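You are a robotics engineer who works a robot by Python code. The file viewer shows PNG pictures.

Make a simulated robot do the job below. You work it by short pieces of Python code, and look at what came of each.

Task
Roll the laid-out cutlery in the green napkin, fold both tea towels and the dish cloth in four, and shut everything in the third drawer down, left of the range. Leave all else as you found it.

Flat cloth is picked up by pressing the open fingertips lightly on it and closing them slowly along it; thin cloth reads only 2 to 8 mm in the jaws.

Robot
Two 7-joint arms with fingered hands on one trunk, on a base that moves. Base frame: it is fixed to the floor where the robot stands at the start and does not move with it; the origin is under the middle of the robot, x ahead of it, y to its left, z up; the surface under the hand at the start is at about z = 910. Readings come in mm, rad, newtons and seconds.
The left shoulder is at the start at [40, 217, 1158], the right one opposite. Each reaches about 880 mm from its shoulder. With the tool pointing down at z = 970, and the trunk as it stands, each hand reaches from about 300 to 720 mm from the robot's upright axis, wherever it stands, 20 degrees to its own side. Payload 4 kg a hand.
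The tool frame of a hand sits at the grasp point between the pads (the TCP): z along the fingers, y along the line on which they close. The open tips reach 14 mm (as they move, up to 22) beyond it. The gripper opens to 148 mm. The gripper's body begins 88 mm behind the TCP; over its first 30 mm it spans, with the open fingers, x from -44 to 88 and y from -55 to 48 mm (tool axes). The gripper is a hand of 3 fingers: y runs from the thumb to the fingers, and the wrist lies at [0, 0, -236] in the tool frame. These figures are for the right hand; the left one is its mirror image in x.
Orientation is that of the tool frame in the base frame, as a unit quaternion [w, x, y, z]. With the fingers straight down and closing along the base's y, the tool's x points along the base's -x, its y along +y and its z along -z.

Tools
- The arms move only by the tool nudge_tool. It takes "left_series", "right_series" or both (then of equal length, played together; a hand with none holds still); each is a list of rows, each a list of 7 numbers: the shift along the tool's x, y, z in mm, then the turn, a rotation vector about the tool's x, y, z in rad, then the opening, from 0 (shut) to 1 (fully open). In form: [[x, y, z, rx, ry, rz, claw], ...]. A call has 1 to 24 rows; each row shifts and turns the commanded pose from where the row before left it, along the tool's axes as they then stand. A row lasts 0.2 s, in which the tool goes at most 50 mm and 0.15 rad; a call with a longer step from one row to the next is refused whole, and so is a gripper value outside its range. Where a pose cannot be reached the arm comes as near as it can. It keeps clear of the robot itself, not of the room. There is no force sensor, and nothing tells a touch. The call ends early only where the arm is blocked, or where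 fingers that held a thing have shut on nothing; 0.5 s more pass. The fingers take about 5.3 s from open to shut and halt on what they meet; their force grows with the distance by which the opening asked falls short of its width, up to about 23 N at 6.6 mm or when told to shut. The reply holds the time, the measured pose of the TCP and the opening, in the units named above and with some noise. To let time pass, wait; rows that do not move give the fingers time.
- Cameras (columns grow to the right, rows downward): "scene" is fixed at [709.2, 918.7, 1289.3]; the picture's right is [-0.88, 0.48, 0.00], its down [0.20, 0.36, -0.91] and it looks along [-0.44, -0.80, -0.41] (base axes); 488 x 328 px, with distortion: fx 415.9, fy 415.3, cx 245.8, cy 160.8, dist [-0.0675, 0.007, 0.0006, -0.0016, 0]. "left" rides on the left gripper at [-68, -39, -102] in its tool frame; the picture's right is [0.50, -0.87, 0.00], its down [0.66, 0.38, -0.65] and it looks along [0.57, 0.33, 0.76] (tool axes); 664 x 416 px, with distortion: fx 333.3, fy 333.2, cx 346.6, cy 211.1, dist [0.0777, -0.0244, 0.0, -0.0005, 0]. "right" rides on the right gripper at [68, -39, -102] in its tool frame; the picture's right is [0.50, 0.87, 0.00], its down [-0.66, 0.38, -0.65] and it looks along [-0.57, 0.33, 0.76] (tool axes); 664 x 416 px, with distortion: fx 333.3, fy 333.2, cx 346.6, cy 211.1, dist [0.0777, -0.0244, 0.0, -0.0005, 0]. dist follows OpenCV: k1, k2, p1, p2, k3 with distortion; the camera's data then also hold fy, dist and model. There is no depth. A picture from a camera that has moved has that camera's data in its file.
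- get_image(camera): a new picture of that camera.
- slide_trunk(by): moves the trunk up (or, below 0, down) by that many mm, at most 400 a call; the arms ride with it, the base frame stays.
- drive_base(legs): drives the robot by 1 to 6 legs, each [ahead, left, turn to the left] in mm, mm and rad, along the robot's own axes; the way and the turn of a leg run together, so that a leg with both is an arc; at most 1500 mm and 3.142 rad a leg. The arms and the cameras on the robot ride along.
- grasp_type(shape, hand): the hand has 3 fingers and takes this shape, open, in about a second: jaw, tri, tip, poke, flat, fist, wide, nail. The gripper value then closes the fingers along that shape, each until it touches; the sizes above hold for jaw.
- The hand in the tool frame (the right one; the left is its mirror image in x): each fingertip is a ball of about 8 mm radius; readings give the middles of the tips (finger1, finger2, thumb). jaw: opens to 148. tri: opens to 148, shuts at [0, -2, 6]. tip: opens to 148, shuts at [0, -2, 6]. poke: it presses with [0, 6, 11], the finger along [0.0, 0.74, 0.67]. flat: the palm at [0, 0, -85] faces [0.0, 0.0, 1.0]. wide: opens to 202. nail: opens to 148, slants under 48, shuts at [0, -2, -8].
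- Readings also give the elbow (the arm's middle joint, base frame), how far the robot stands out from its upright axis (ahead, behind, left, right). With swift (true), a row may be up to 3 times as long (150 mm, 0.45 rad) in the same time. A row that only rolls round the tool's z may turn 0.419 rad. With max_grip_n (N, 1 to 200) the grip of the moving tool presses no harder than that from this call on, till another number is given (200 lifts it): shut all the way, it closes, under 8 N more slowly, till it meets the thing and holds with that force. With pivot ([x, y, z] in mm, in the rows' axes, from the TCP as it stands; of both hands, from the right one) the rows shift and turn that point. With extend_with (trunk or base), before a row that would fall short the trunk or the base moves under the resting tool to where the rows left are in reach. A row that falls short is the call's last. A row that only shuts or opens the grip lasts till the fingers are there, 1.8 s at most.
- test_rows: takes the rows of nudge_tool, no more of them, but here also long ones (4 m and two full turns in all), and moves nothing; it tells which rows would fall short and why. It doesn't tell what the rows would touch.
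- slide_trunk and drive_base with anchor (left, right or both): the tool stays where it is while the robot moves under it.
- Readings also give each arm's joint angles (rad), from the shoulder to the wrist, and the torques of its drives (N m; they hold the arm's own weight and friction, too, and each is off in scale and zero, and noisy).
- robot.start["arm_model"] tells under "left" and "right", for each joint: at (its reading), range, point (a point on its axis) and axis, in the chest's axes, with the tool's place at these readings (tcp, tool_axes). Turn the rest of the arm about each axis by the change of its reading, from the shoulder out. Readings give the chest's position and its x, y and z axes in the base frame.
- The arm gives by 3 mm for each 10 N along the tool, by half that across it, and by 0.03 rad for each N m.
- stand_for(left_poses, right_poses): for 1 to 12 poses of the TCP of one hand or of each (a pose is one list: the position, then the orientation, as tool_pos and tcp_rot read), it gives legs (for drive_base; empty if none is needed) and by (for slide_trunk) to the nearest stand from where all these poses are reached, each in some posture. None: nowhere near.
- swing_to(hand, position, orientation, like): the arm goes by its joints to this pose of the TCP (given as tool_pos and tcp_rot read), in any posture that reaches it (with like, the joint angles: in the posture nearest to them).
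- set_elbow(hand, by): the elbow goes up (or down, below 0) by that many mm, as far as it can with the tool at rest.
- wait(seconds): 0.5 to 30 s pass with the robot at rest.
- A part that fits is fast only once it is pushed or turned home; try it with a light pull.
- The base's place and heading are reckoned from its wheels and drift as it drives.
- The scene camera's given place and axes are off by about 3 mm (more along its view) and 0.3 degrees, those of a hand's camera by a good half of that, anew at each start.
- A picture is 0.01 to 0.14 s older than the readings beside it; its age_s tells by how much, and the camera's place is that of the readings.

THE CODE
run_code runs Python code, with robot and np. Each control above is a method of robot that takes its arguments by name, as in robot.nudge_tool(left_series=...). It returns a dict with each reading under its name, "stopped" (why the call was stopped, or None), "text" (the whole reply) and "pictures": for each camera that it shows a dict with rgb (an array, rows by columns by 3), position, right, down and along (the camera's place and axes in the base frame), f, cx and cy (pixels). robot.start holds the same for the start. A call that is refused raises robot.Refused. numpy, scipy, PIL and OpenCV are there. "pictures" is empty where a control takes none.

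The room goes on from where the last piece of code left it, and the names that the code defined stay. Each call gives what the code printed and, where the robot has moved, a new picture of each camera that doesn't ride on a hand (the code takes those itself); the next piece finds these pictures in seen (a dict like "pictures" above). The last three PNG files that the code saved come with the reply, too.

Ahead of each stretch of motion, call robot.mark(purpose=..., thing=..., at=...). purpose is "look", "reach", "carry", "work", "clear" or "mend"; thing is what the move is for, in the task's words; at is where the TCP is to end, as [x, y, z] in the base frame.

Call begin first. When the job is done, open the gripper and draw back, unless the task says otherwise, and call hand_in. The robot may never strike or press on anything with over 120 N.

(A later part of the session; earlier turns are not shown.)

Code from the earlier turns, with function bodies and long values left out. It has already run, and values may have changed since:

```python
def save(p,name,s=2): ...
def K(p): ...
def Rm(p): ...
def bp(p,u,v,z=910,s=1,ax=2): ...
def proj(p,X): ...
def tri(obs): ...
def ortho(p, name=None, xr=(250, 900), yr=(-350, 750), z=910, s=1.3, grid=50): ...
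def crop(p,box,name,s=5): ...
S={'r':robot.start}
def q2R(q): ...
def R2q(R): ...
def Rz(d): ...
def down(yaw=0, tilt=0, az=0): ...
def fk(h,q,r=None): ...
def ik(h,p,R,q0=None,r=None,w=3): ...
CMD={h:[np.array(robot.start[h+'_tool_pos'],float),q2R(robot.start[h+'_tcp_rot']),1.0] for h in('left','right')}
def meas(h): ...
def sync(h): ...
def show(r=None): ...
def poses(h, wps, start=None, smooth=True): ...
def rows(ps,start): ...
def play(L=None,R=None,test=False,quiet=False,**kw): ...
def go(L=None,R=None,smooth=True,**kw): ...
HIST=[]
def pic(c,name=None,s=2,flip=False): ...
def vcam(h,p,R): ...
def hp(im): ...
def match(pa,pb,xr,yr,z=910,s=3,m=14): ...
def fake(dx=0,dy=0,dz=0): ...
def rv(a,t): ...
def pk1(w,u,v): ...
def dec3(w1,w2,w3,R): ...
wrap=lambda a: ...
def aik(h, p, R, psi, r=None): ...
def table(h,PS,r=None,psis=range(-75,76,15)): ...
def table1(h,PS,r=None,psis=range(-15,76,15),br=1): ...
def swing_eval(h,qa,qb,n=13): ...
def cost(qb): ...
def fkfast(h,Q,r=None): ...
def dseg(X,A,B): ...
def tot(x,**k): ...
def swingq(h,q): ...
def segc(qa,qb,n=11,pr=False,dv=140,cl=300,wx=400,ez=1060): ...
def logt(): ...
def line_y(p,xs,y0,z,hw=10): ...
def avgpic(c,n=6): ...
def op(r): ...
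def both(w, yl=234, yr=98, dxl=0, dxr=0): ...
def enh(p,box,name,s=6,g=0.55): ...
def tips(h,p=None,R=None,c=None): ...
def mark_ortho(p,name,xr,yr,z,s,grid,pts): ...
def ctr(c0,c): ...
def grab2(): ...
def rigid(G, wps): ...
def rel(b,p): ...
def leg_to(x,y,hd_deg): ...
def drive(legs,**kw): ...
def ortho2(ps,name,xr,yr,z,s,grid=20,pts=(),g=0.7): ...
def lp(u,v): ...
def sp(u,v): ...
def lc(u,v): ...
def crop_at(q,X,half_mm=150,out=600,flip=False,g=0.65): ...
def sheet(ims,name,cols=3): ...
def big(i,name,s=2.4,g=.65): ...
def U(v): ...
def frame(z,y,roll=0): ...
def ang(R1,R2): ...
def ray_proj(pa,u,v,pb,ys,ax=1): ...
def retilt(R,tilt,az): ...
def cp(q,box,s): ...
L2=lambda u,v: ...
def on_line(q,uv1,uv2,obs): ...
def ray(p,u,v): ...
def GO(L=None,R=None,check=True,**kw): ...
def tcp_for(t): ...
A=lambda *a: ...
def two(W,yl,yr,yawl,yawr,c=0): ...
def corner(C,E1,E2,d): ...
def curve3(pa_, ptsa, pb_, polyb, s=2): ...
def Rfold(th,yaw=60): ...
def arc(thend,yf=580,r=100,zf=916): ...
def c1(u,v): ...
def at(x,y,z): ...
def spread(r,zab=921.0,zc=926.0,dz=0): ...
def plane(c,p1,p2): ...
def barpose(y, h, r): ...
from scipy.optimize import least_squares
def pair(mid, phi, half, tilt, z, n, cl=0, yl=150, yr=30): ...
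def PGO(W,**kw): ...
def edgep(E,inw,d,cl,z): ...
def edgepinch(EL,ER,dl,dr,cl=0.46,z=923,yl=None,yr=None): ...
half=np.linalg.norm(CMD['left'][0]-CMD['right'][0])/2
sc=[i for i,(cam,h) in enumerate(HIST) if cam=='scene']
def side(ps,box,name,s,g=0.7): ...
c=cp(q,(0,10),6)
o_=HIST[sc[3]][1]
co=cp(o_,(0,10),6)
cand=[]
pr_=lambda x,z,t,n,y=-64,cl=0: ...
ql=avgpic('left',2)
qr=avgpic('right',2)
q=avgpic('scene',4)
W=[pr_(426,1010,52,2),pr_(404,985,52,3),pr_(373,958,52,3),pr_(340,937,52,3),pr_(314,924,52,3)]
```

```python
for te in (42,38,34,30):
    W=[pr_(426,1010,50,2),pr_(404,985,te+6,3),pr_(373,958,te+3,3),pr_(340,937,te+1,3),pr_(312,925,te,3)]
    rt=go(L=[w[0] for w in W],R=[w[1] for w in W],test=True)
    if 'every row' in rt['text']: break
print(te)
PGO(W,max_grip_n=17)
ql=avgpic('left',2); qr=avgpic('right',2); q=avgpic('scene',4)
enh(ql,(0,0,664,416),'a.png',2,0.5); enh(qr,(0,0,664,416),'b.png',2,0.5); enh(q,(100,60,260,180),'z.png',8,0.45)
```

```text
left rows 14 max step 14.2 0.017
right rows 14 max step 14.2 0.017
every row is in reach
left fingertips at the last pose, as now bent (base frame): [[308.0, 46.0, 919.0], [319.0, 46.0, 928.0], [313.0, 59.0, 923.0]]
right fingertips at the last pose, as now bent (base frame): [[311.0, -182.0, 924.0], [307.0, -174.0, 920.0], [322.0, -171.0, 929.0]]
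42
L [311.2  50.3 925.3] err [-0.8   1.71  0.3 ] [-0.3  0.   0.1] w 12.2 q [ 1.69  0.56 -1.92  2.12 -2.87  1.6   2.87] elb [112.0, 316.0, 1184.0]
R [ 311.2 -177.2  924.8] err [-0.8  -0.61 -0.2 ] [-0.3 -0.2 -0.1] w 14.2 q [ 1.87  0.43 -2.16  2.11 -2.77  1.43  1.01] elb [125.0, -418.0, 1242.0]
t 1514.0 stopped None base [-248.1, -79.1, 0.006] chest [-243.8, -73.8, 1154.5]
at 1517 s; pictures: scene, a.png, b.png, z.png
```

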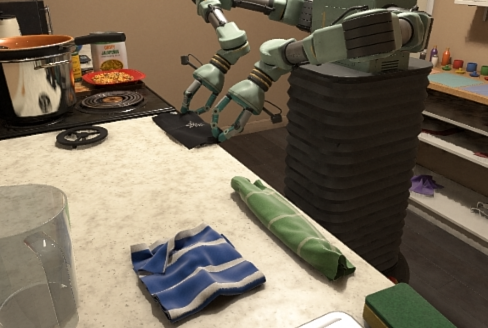

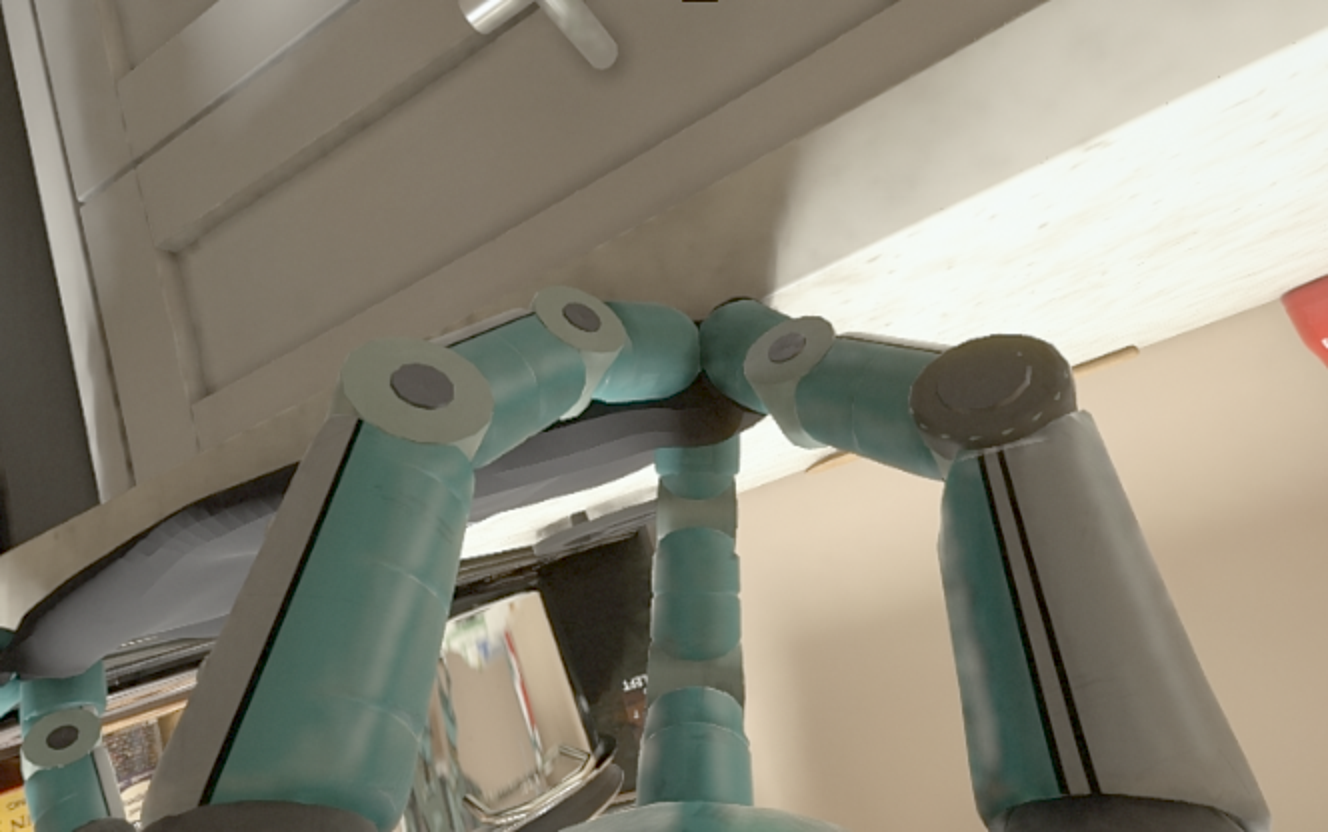

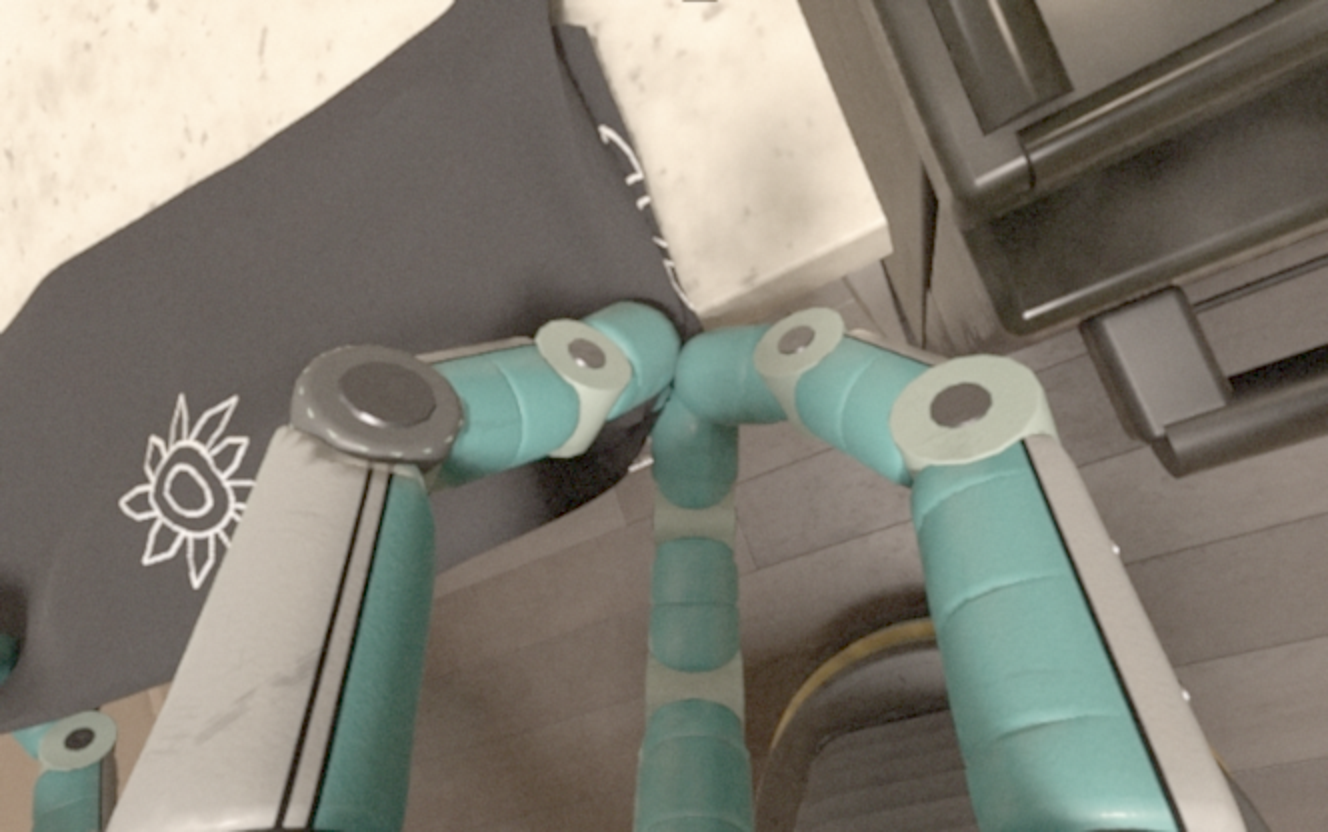

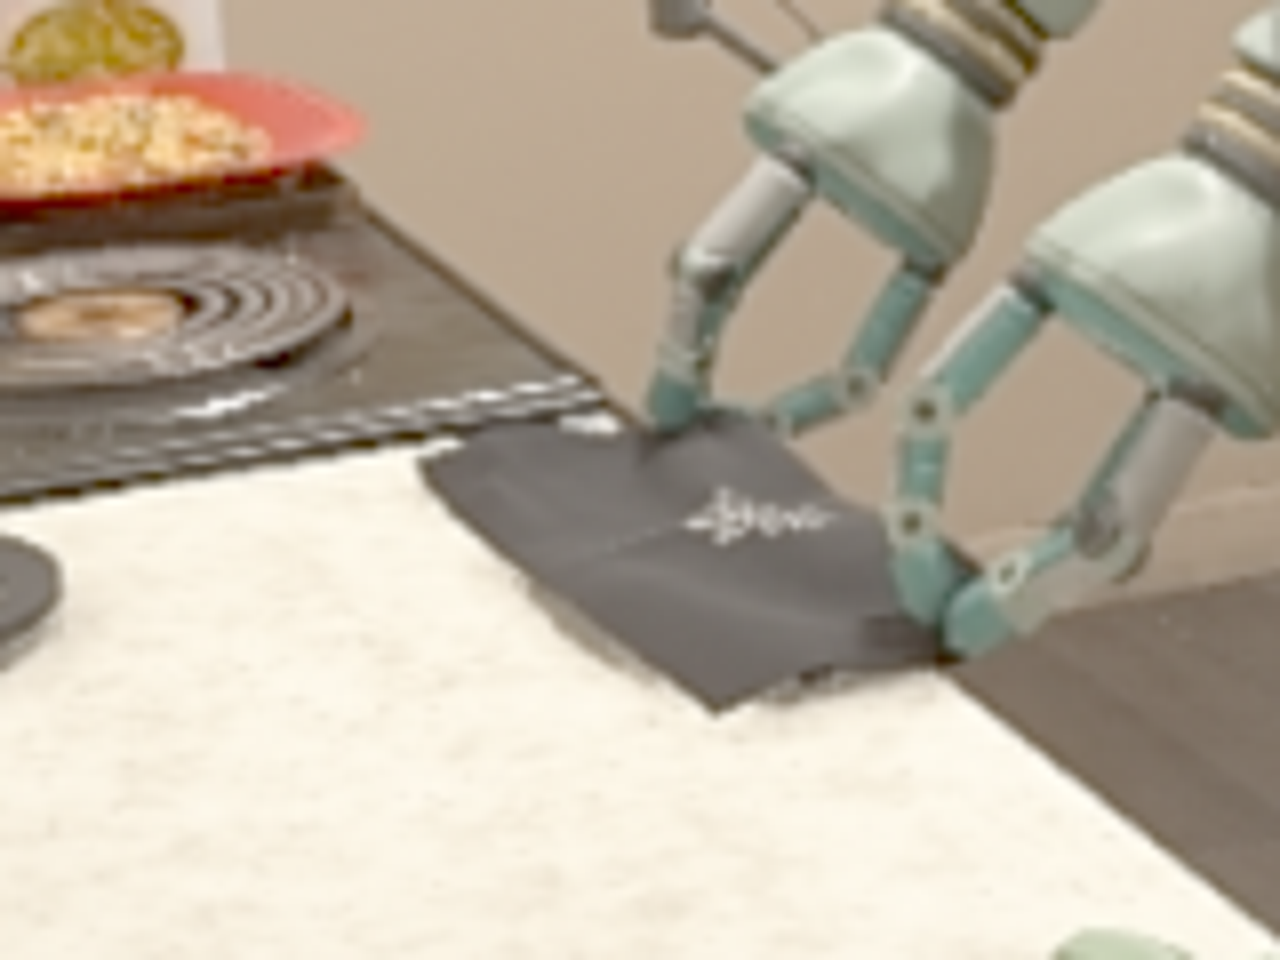

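```python
robot.mark(purpose='clear',thing='black tea towel',at=[290,85,990])
W=[pair((312,-64),0,half+1,42,926,5,0.25,181,121),pair((300,-62),0,half+22,38,936,3,0.33,181,121),pair((300,-55),0,half+28,25,990,4,0.35,170,110)]
PGO(W)
ql=avgpic('left',2); qr=avgpic('right',2); q=avgpic('scene',6)
enh(ql,(0,0,664,416),'a.png',2,0.5); enh(qr,(0,0,664,416),'b.png',2,0.5); enh(q,(120,80,260,180),'z.png',8,0.45)
```

```text
L [299.4  86.6 991. ] err [-0.6   1.01  1.  ] [ 0.2 -0.1  0.2] w 49.7 q [ 1.9   0.64 -1.85  1.97 -2.25  1.54  2.32] elb [85.0, 340.0, 1248.0]
R [ 298.4 -195.7  990.1] err [-1.6  -0.11  0.1 ] [ 0.1 -0.  -0.1] w 49.9 q [ 2.    0.52 -1.99  1.96 -2.15  1.4   0.73] elb [98.0, -448.0, 1282.0]
t 1521.6 stopped None base [-248.1, -79.1, 0.006] chest [-243.8, -73.9, 1155.1]
at 1522 s; pictures: scene, a.png, b.png, z.png
```

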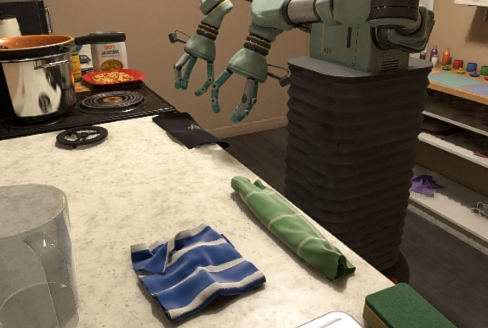

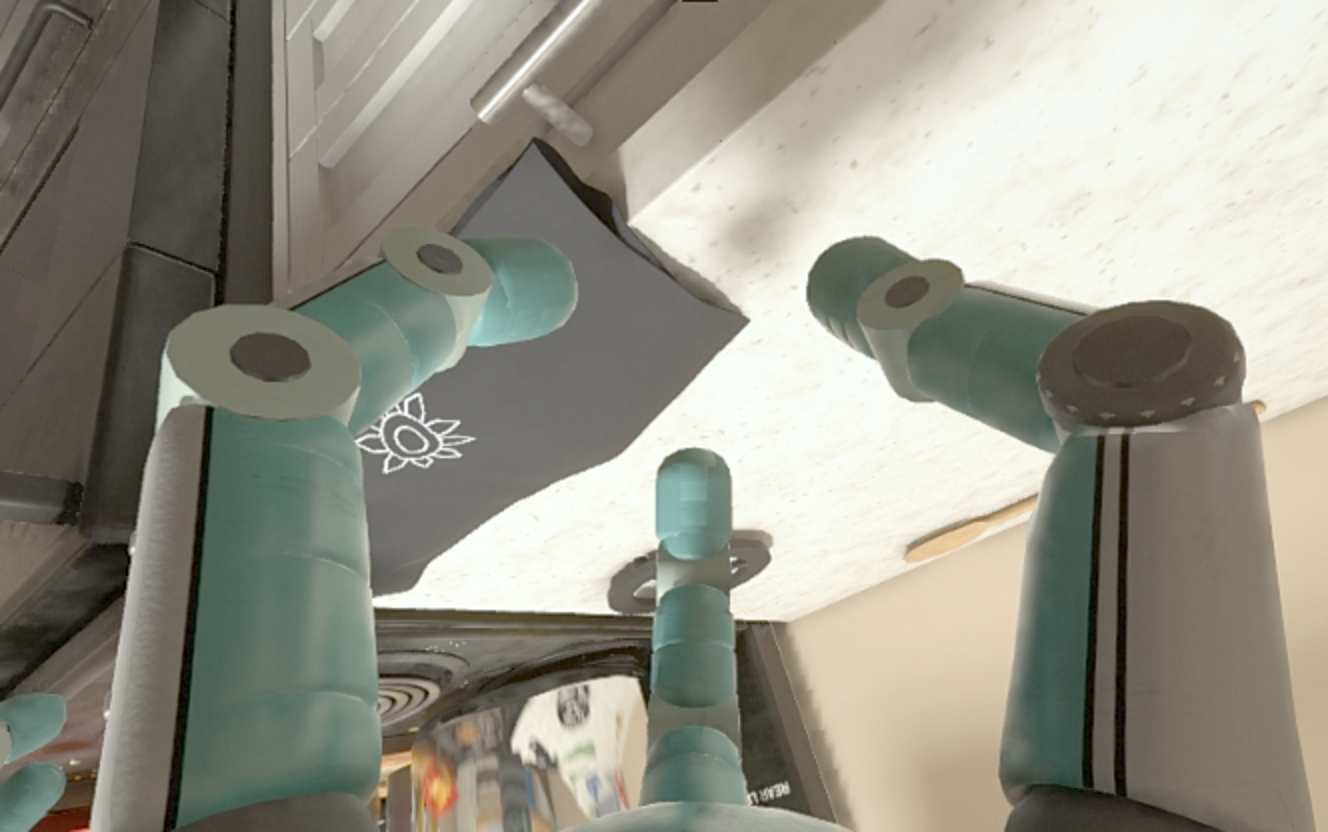

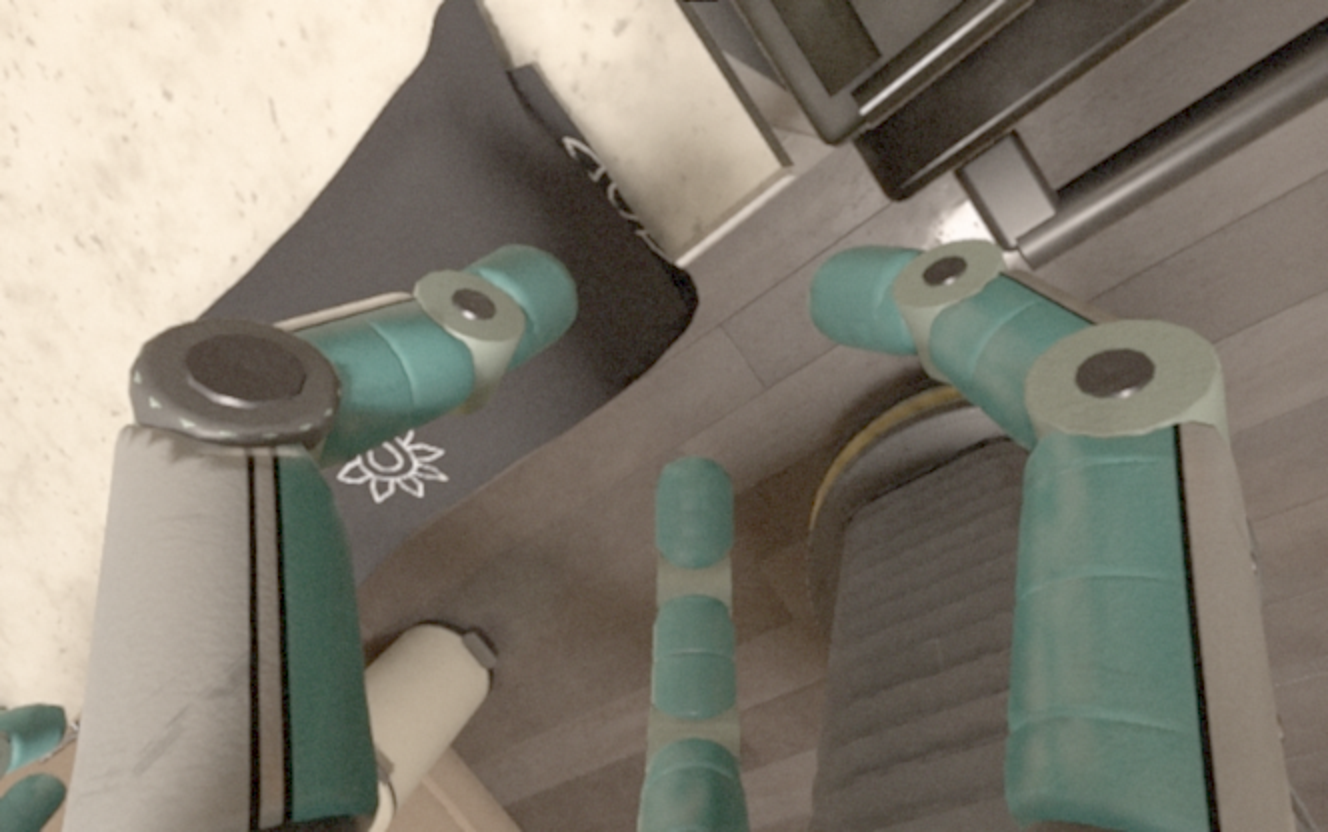

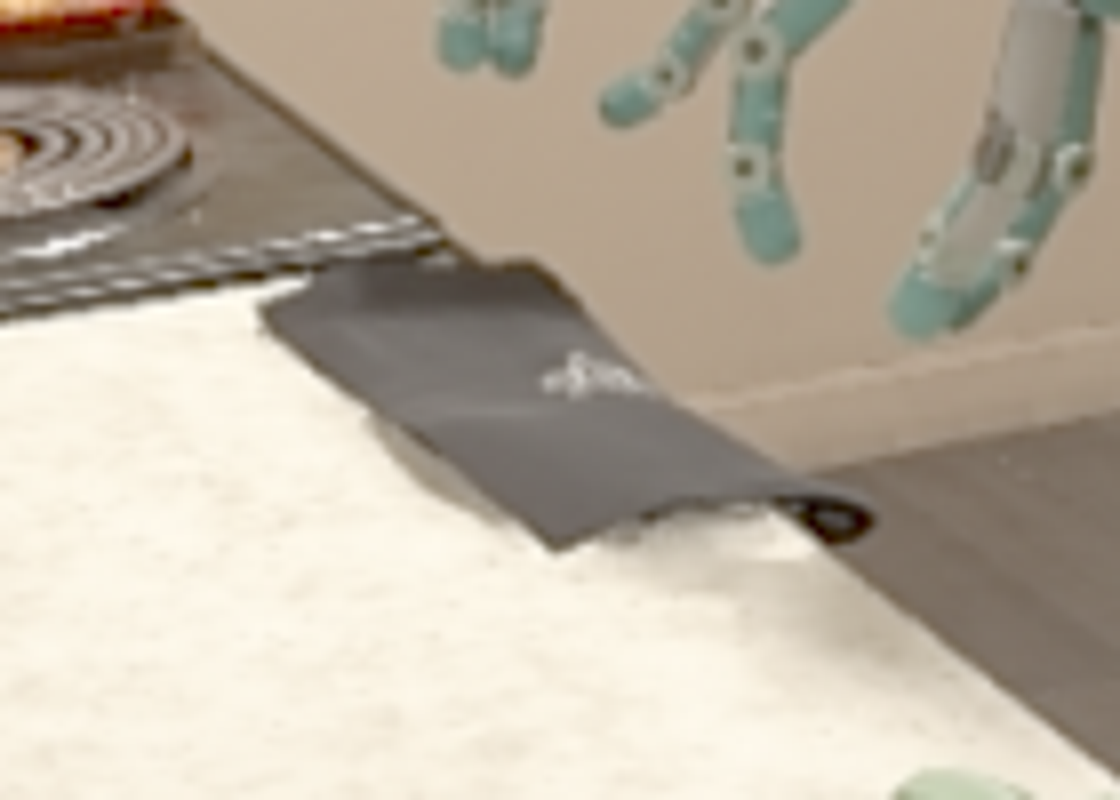

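```python
save(HIST[225][1],'a.png',2); save(HIST[223][1],'b.png',2); enh(HIST[766][1],(120,220,380,416),'c.png',5,0.7)
```

```text
at 1522 s; pictures: a.png, b.png, c.png
```

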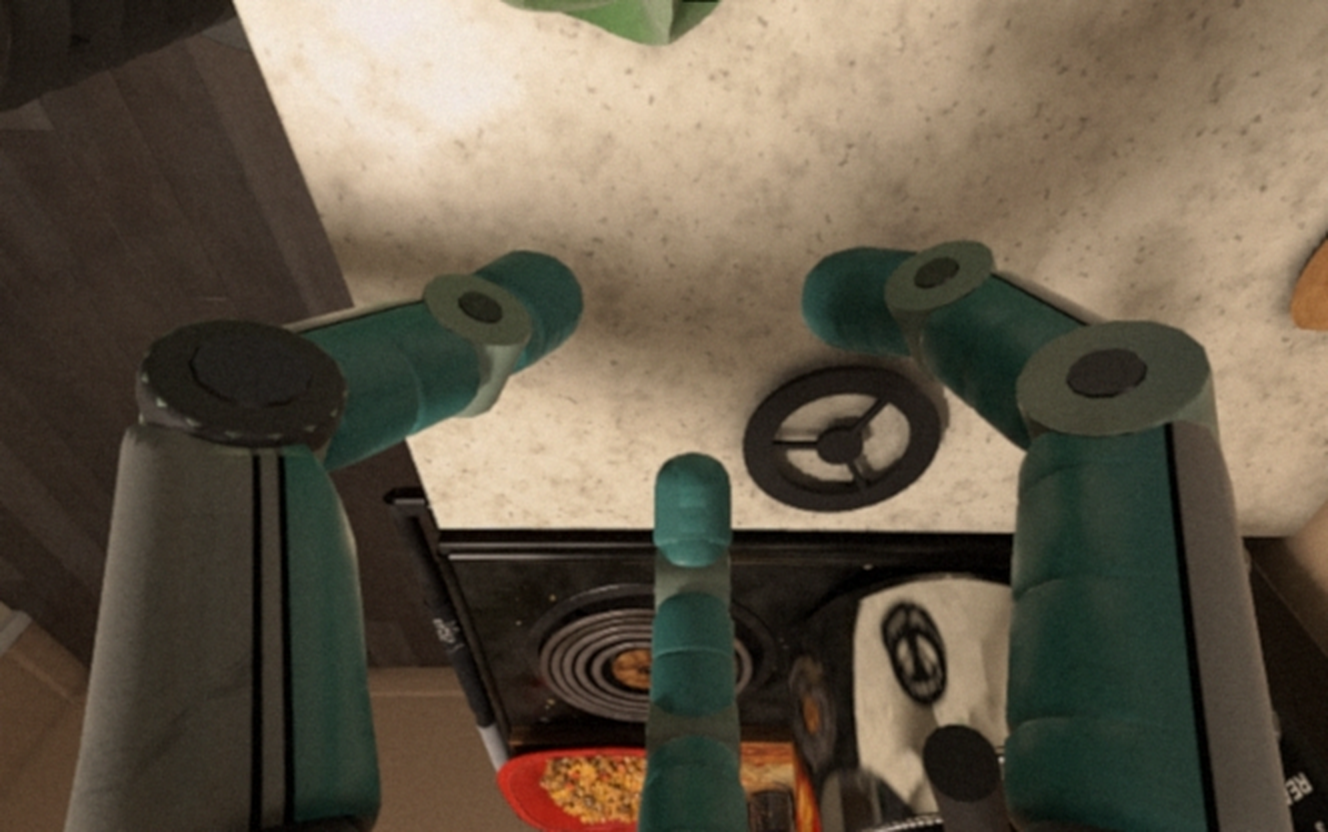

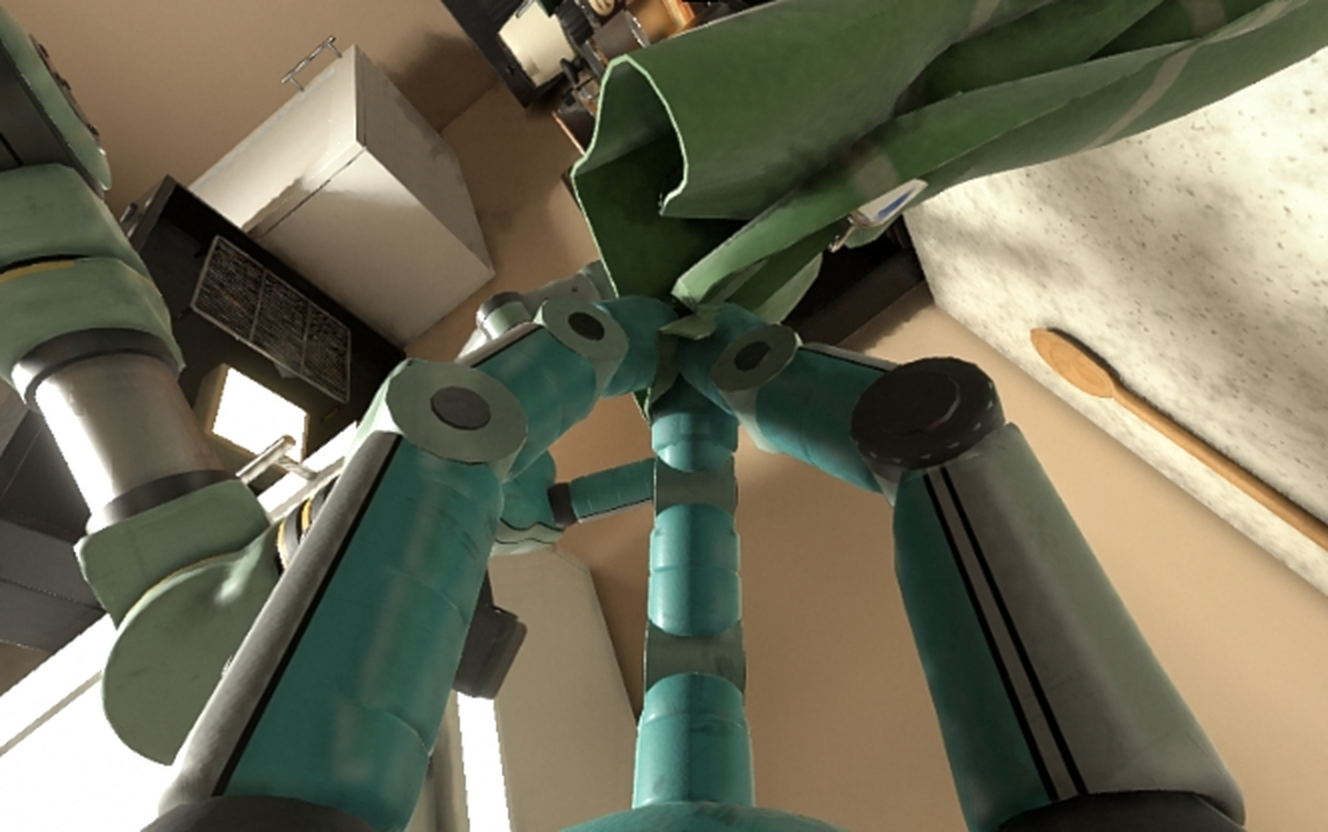

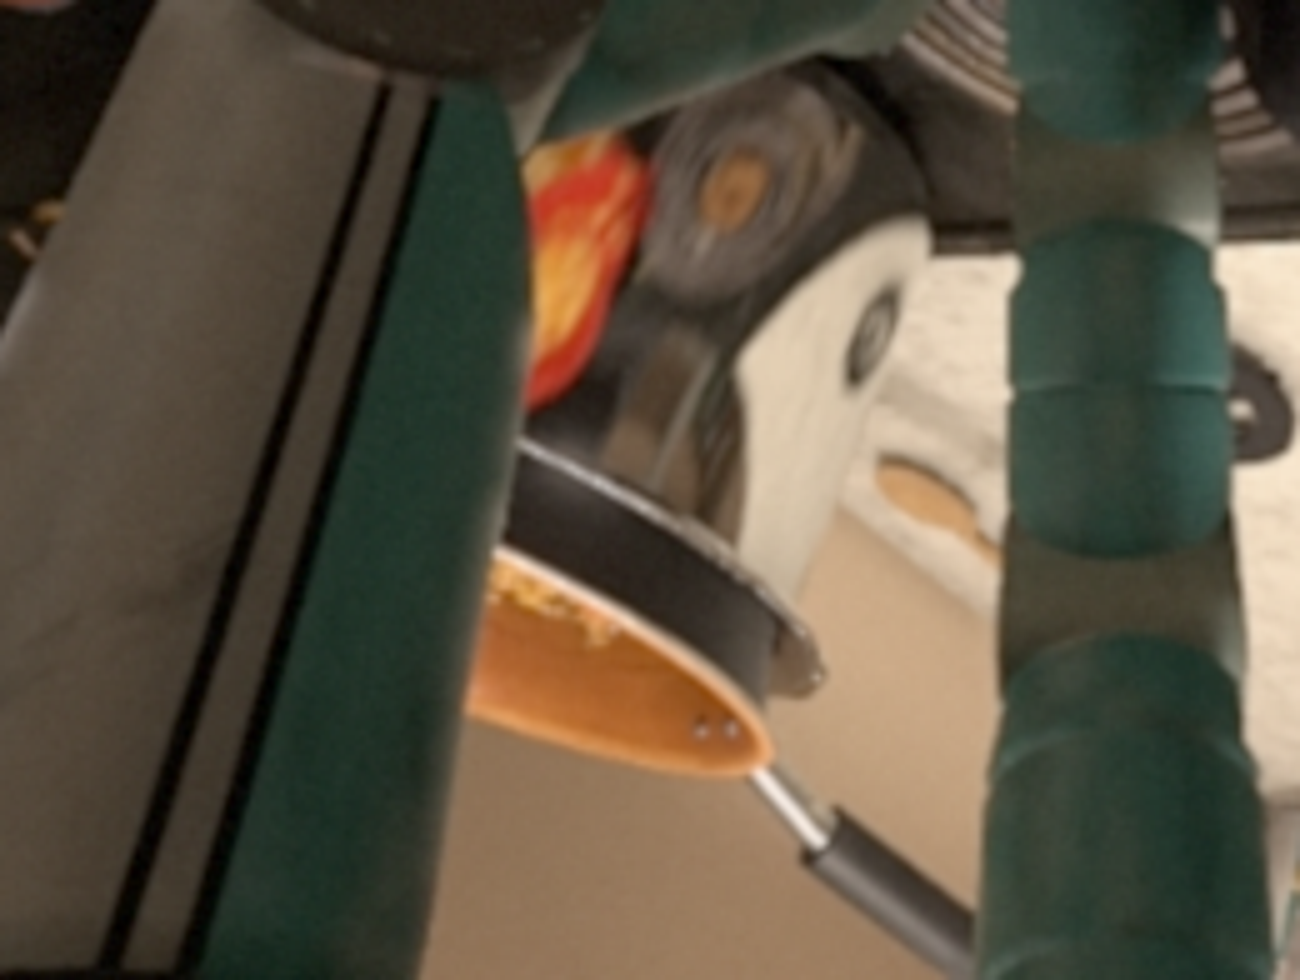

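```python
h225=HIST[225][1]; c766=cp(HIST[766][1],(120,220),5)
print('old end',tri([co(452,238),(h225,957,762,2)]))
print('old grip start',tri([co(275,235),c766(822,838)]))
print('old rivet mid',tri([co(222,258),c766(745,745)]))
q=avgpic('scene',8)
side([o_,q],(0,25,136,135),'z.png',8,0.8)
```

```text
old end (array([ 595.27,  -48.31, 1145.53]), [2.2, 2.2])
old grip start (array([ 645.28, -187.78, 1131.94]), [1.9, 1.9])
old rivet mid (array([ 664.14, -223.67, 1117.65]), [0.1, 0.1])
at 1522 s; pictures: z.png
```

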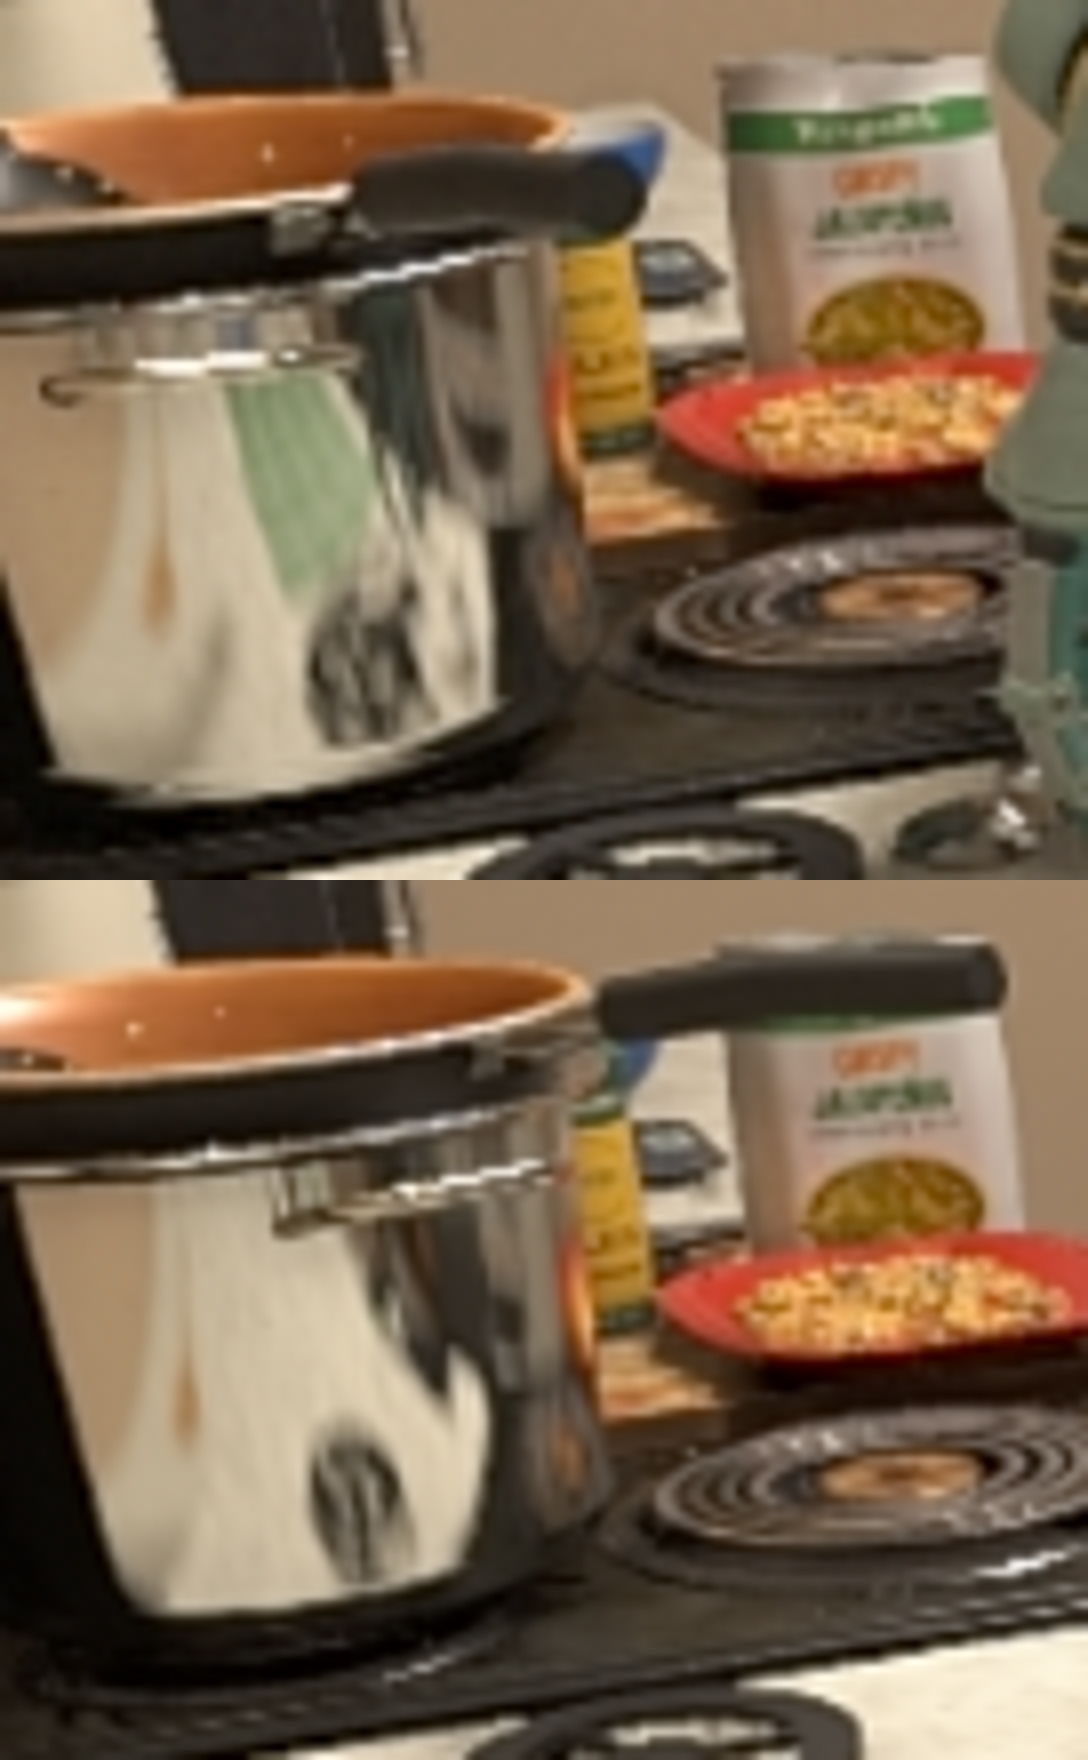

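```python
def hp(x,y,z,phi,t,back=0):
    Rt=down(30+phi,t,phi); return A(x,y,z)-Rt[:,2]*back,Rt
for t in (45,55,65,72):
    W=[(*hp(440,-215,1060,30,t*0.8,60),0.4,5),(*hp(480,-198,1141,46,t,70),0.42,5),(*hp(480,-198,1141,46,t,6),0.42,4),(*hp(543,-148,1141,31,t,6),0.1,5),(*hp(610,-116,1141,16,t,6),0.1,5),(*hp(605,-74,1141,20,t,6),0.1,4)]
    print(t); rt=go(R=W,test=True,swift=True)
```

```text
45
right rows 28 max step 40.4 0.198
right hand would fall short: row 11, 12, 13, 14 (row 11: the arm is stretched; short by 23.0 mm and 0.07 rad; no clear posture reaches the last pose from here; it does with the base 100.0 mm ahead and 0.0 to the left; with extend_with the robot looks for a place from which the rows are in reach)
right fingertips at the last pose, as now bent (base frame): [[581.0, -82.0, 1118.0], [604.0, -42.0, 1154.0], [624.0, -97.0, 1154.0]]
55
right rows 28 max step 38.7 0.209
right hand would fall short: row 13, 14 (row 13: the arm is stretched; short by 17.0 mm and 0.017 rad; the last pose is in reach with the trunk moved by 50.0 mm; with extend_with the robot looks for a place from which the rows are in reach)
right fingertips at the last pose, as now bent (base frame): [[585.0, -80.0, 1114.0], [602.0, -43.0, 1155.0], [622.0, -98.0, 1156.0]]
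65
right rows 28 max step 37.0 0.222
every row is in reach
right fingertips at the last pose, as now bent (base frame): [[590.0, -79.0, 1111.0], [600.0, -44.0, 1157.0], [620.0, -99.0, 1157.0]]
72
right rows 28 max step 35.8 0.233
every row is in reach
right fingertips at the last pose, as now bent (base frame): [[593.0, -77.0, 1110.0], [598.0, -45.0, 1158.0], [618.0, -100.0, 1158.0]]
at 1522 s; pictures: scene
```

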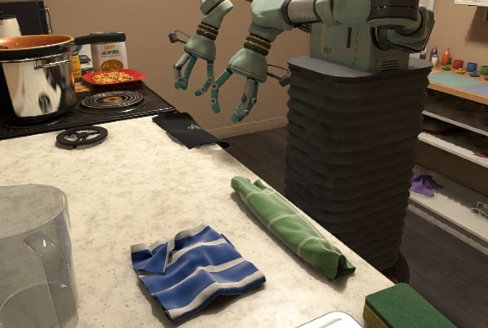

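```python
robot.mark(purpose='mend',thing='pan handle',at=[476,-202,1143])
GO(R=[(*hp(400,-225,1075,30,48,60),0.45,5),(*hp(480,-198,1141,46,65,70),0.5,5)],swift=True)
qr=avgpic('right',4); q=avgpic('scene',4); save(qr,'r.png',2)
```

```text
L [299.5  86.  990.4] err [-0.5   0.41  0.4 ] [ 0.1 -0.   0. ] w 49.7 q [ 1.9   0.64 -1.85  1.97 -2.25  1.54  2.32] elb [85.0, 340.0, 1247.0]
R [ 433.9 -244.9 1171.1] err [-2.03 -1.26  0.52] [ 0.2 -0.1  0.1] w 73.0 q [ 1.7   0.85 -1.39  1.51 -1.55  0.84  0.65] elb [54.0, -544.0, 1194.0]
t 1524.2 stopped None base [-248.1, -79.1, 0.006] chest [-243.4, -74.8, 1154.1]
at 1524 s; pictures: scene, r.png
```

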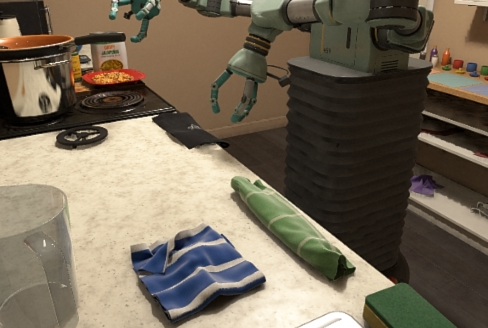

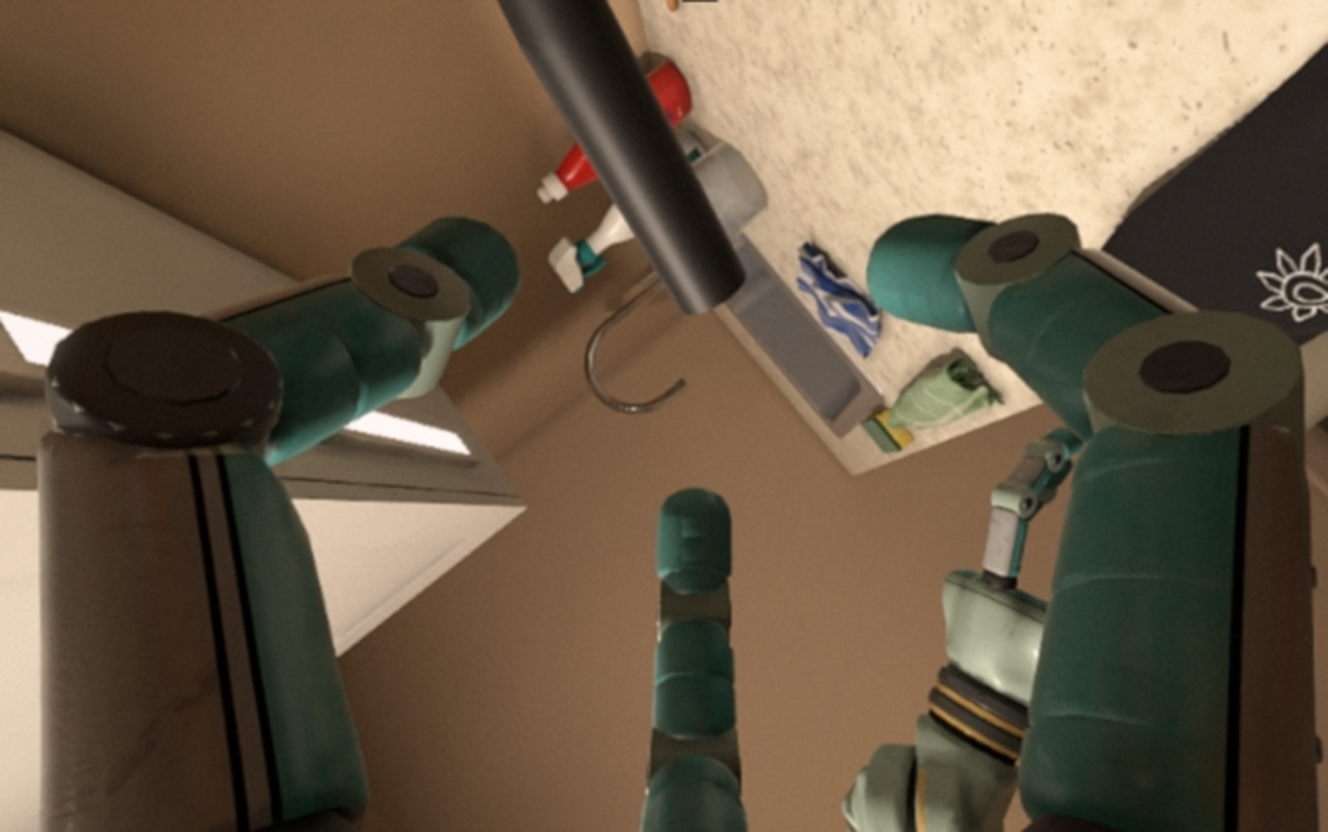

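```python
c8=cp(q,(0,25),8)
print('end',tri([c8(985,975-880),(qr,713,292,2)]))
# handle axis: intersect the two image-line planes
o1,n1=plane(c8,(985,95),(605,128)); o2,n2=plane(cp(qr,(0,0),2),(713,292),(553,0))
dirh=np.cross(n1,n2); dirh/=np.linalg.norm(dirh); print(dirh,np.degrees(np.arctan2(dirh[1],dirh[0])))
E,_=tri([c8(985,95),(qr,713,292,2)])
print('dia',np.linalg.norm(E-np.array(qr['position']))*np.linalg.norm(ray(qr,681/2,308/2)-ray(qr,745/2,275/2)))
print('scene sees right TCP at',proj(q,S['r']['right_tool_pos']))
T=tips('right',*meas('right')[:2],0.5) if False else None
enh(q,(60,0,200,70),'z.png',8,0.7)
print(proj(q,tips('right',CMD['right'][0],CMD['right'][1],0.5)))
```

```text
end (array([ 461.6 , -181.42, 1145.82]), [3.1, 3.1])
[ 0.81 -0.58 -0.08] -35.54769008795294
dia 20.876317480965504
scene sees right TCP at [[125.05  22.98]]
[[128.71  39.06]
 [134.04  17.08]
 [107.74  16.71]]
at 1524 s; pictures: z.png
```

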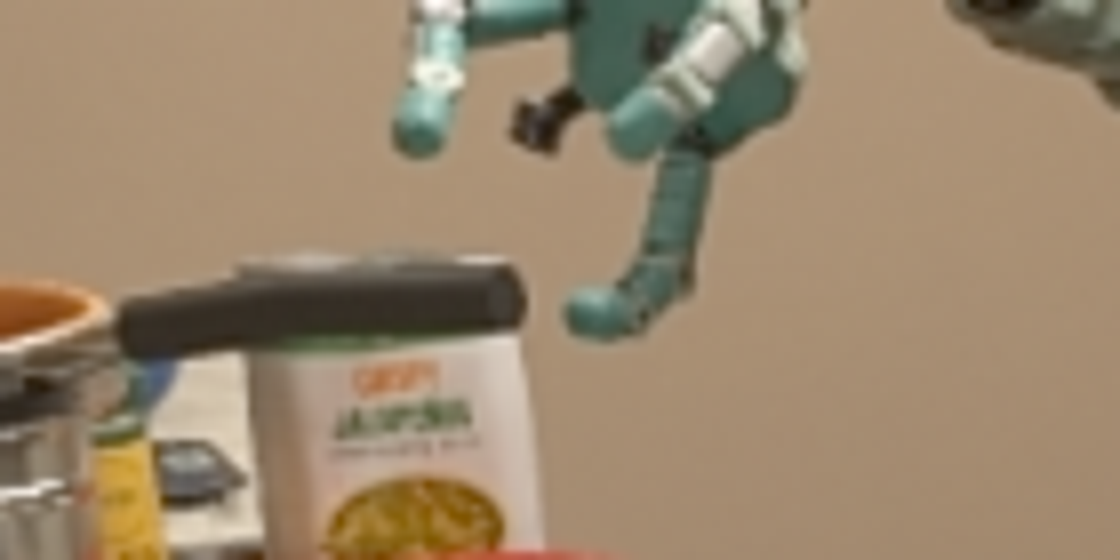

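```python
T=tips('right',np.array(S['r']['right_tool_pos']),CMD['right'][1],0.5)
obs=np.array([[590,312],[634,134],[418,131]])/8+np.array([60,0])-0.44
def shifted(q,d): 
    z=dict(q); z['position']=np.array(q['position'],float)+d; return z
f=least_squares(lambda v:(proj(shifted(q,A(v[0],0,v[1])),T)-obs).ravel(),[0,0]); print(f.x,f.fun.round(2))
dS=A(f.x[0],0,f.x[1]); q2=shifted(q,dS)
c8=cp(q2,(60,0),8)
E,e=tri([c8(507,297),(qr,713,292,2)]); print(E,e)
o1,n1=plane(c8,(507,297),(125,327)); dirh=np.cross(n1,n2); dirh/=np.linalg.norm(dirh); print(dirh,np.degrees(np.arctan2(dirh[1],dirh[0])))
co2=cp(shifted(o_,dS),(0,25),8)
print('old end at that height',bp(*co2(608,193)[:3],E[2]), 'grip start old',bp(*co2(355,196)[:3],E[2]-12),'new',bp(*c8(125,327)[:3],E[2]-12))
```

```text
[10.36 -0.38] [-0.27 -0.24 -0.24  0.1   0.5   0.12]
[ 469.44 -170.66 1144.93] [1.3, 1.3]
[ 0.8  -0.6  -0.08] -36.95040001953376
old end at that height [ 603.61  -43.91 1144.93] grip start old [ 659.73 -162.76 1132.93] new [ 574.67 -266.04 1132.93]
at 1524 s; pictures: none, as the robot has not moved
```

```python
def hg(x,y,z,phi,h,r=27,t=65):
    Rt=down(30+phi,t,phi); ex=A(np.cos(np.radians(phi))*np.cos(np.radians(t)),np.sin(np.radians(phi))*np.cos(np.radians(t)),np.sin(np.radians(t)))
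    return A(x,y,z)-Rt[:,2]*(h+6)+ex*0.25*r,Rt
GO(R=[(*hg(494,-191,1142.5,50,25,36),0.42,4),(*hg(494,-191,1142.5,50,-2,33),0.40,3),(*hg(494,-191,1142.5,50,-2,28),0.2,4),(None,None,0,1)],max_grip_n=10,smooth=False)
print(S['r']['right_fingertips'])
qr=avgpic('right',2); q=avgpic('scene',4); save(qr,'r.png',2); enh(q,(0,0,170,140),'z.png',6,0.7)
```

```text
STOP time: 1530.0
left_tool_pos: [299.6, 86.4, 990.2]
left_tcp_rot: [-0.021, 0.973, -0.084, 0.216]
left_grip_width: 49.7
left_shape: jaw
left_fingertips: [[-29.3, 16.6, 6.1], [29.5, 16.2, 6.3], [-0.1, -34.3, 5.6]]
left_joint angles: [1.901, 0.644, -1.847, 1.976, -2.248, 1.541, 2.318]
left_joint torques: [19.17, -0.4, 8.89, -1.1, -0.63, -0.12, 0.02]
left_elbow: [84.0, 340.0, 1247.0]
right_tool_pos: [492.0, -192.6, 1149.9]
right_tcp_rot: [0.53, -0.542, 0.645, 0.093]
right_grip_width: 12.7
right_shape: jaw
right_fingertips: [[7.7, 4.1, 2.8], [-5.6, 2.8, 2.4], [0.1, -8.8, 3.4]]
right_joint angles: [1.639, 0.62, -1.349, 1.19, -1.449, 0.874, 0.386]
right_joint torques: [21.49, 0.98, 8.44, 0.47, 0.15, -1.12, -0.04]
right_elbow: [106.0, -477.0, 1183.0]
right joints allow a turn about the tool's z of: [2.618, -3.316]
trunk travel left (down, up): [-326.0, 180.0]
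robot x, y, heading: [-248.1, -79.1, 0.006]
stands out: [770.0, 280.0, 480.0, 480.0]
chest position: [-242.8, -74.4, 1154.1]
chest axes: [[1.0, 0.0049, -0.0055], [-0.0049, 1.0, 0.0002], [0.0055, -0.0002, 1.0]]
stopped in row 12 (right hand): the held thing left the tool; the commanded pose is now the measured one
L [299.6  86.4 990.2] err [-0.4   0.81  0.2 ] [ 0.2 -0.1  0.2] w 49.7 q [ 1.9   0.64 -1.85  1.98 -2.25  1.54  2.32] elb [84.0, 340.0, 1247.0]
R [ 492.  -192.6 1149.9] err [-1.57 -1.09 -0.63] [ 0.1 -0.1  0. ] w 12.7 q [ 1.64  0.62 -1.35  1.19 -1.45  0.87  0.39] elb [106.0, -477.0, 1183.0]
t 1530.0 stopped stopped in row 12 (right hand): the held thing left the tool; the commanded pose is now the measured one base [-248.1, -79.1, 0.006] chest [-242.8, -74.4, 1154.1]
[[7.7, 4.1, 2.8], [-5.6, 2.8, 2.4], [0.1, -8.8, 3.4]]
at 1532 s; pictures: scene, r.png, z.png
```

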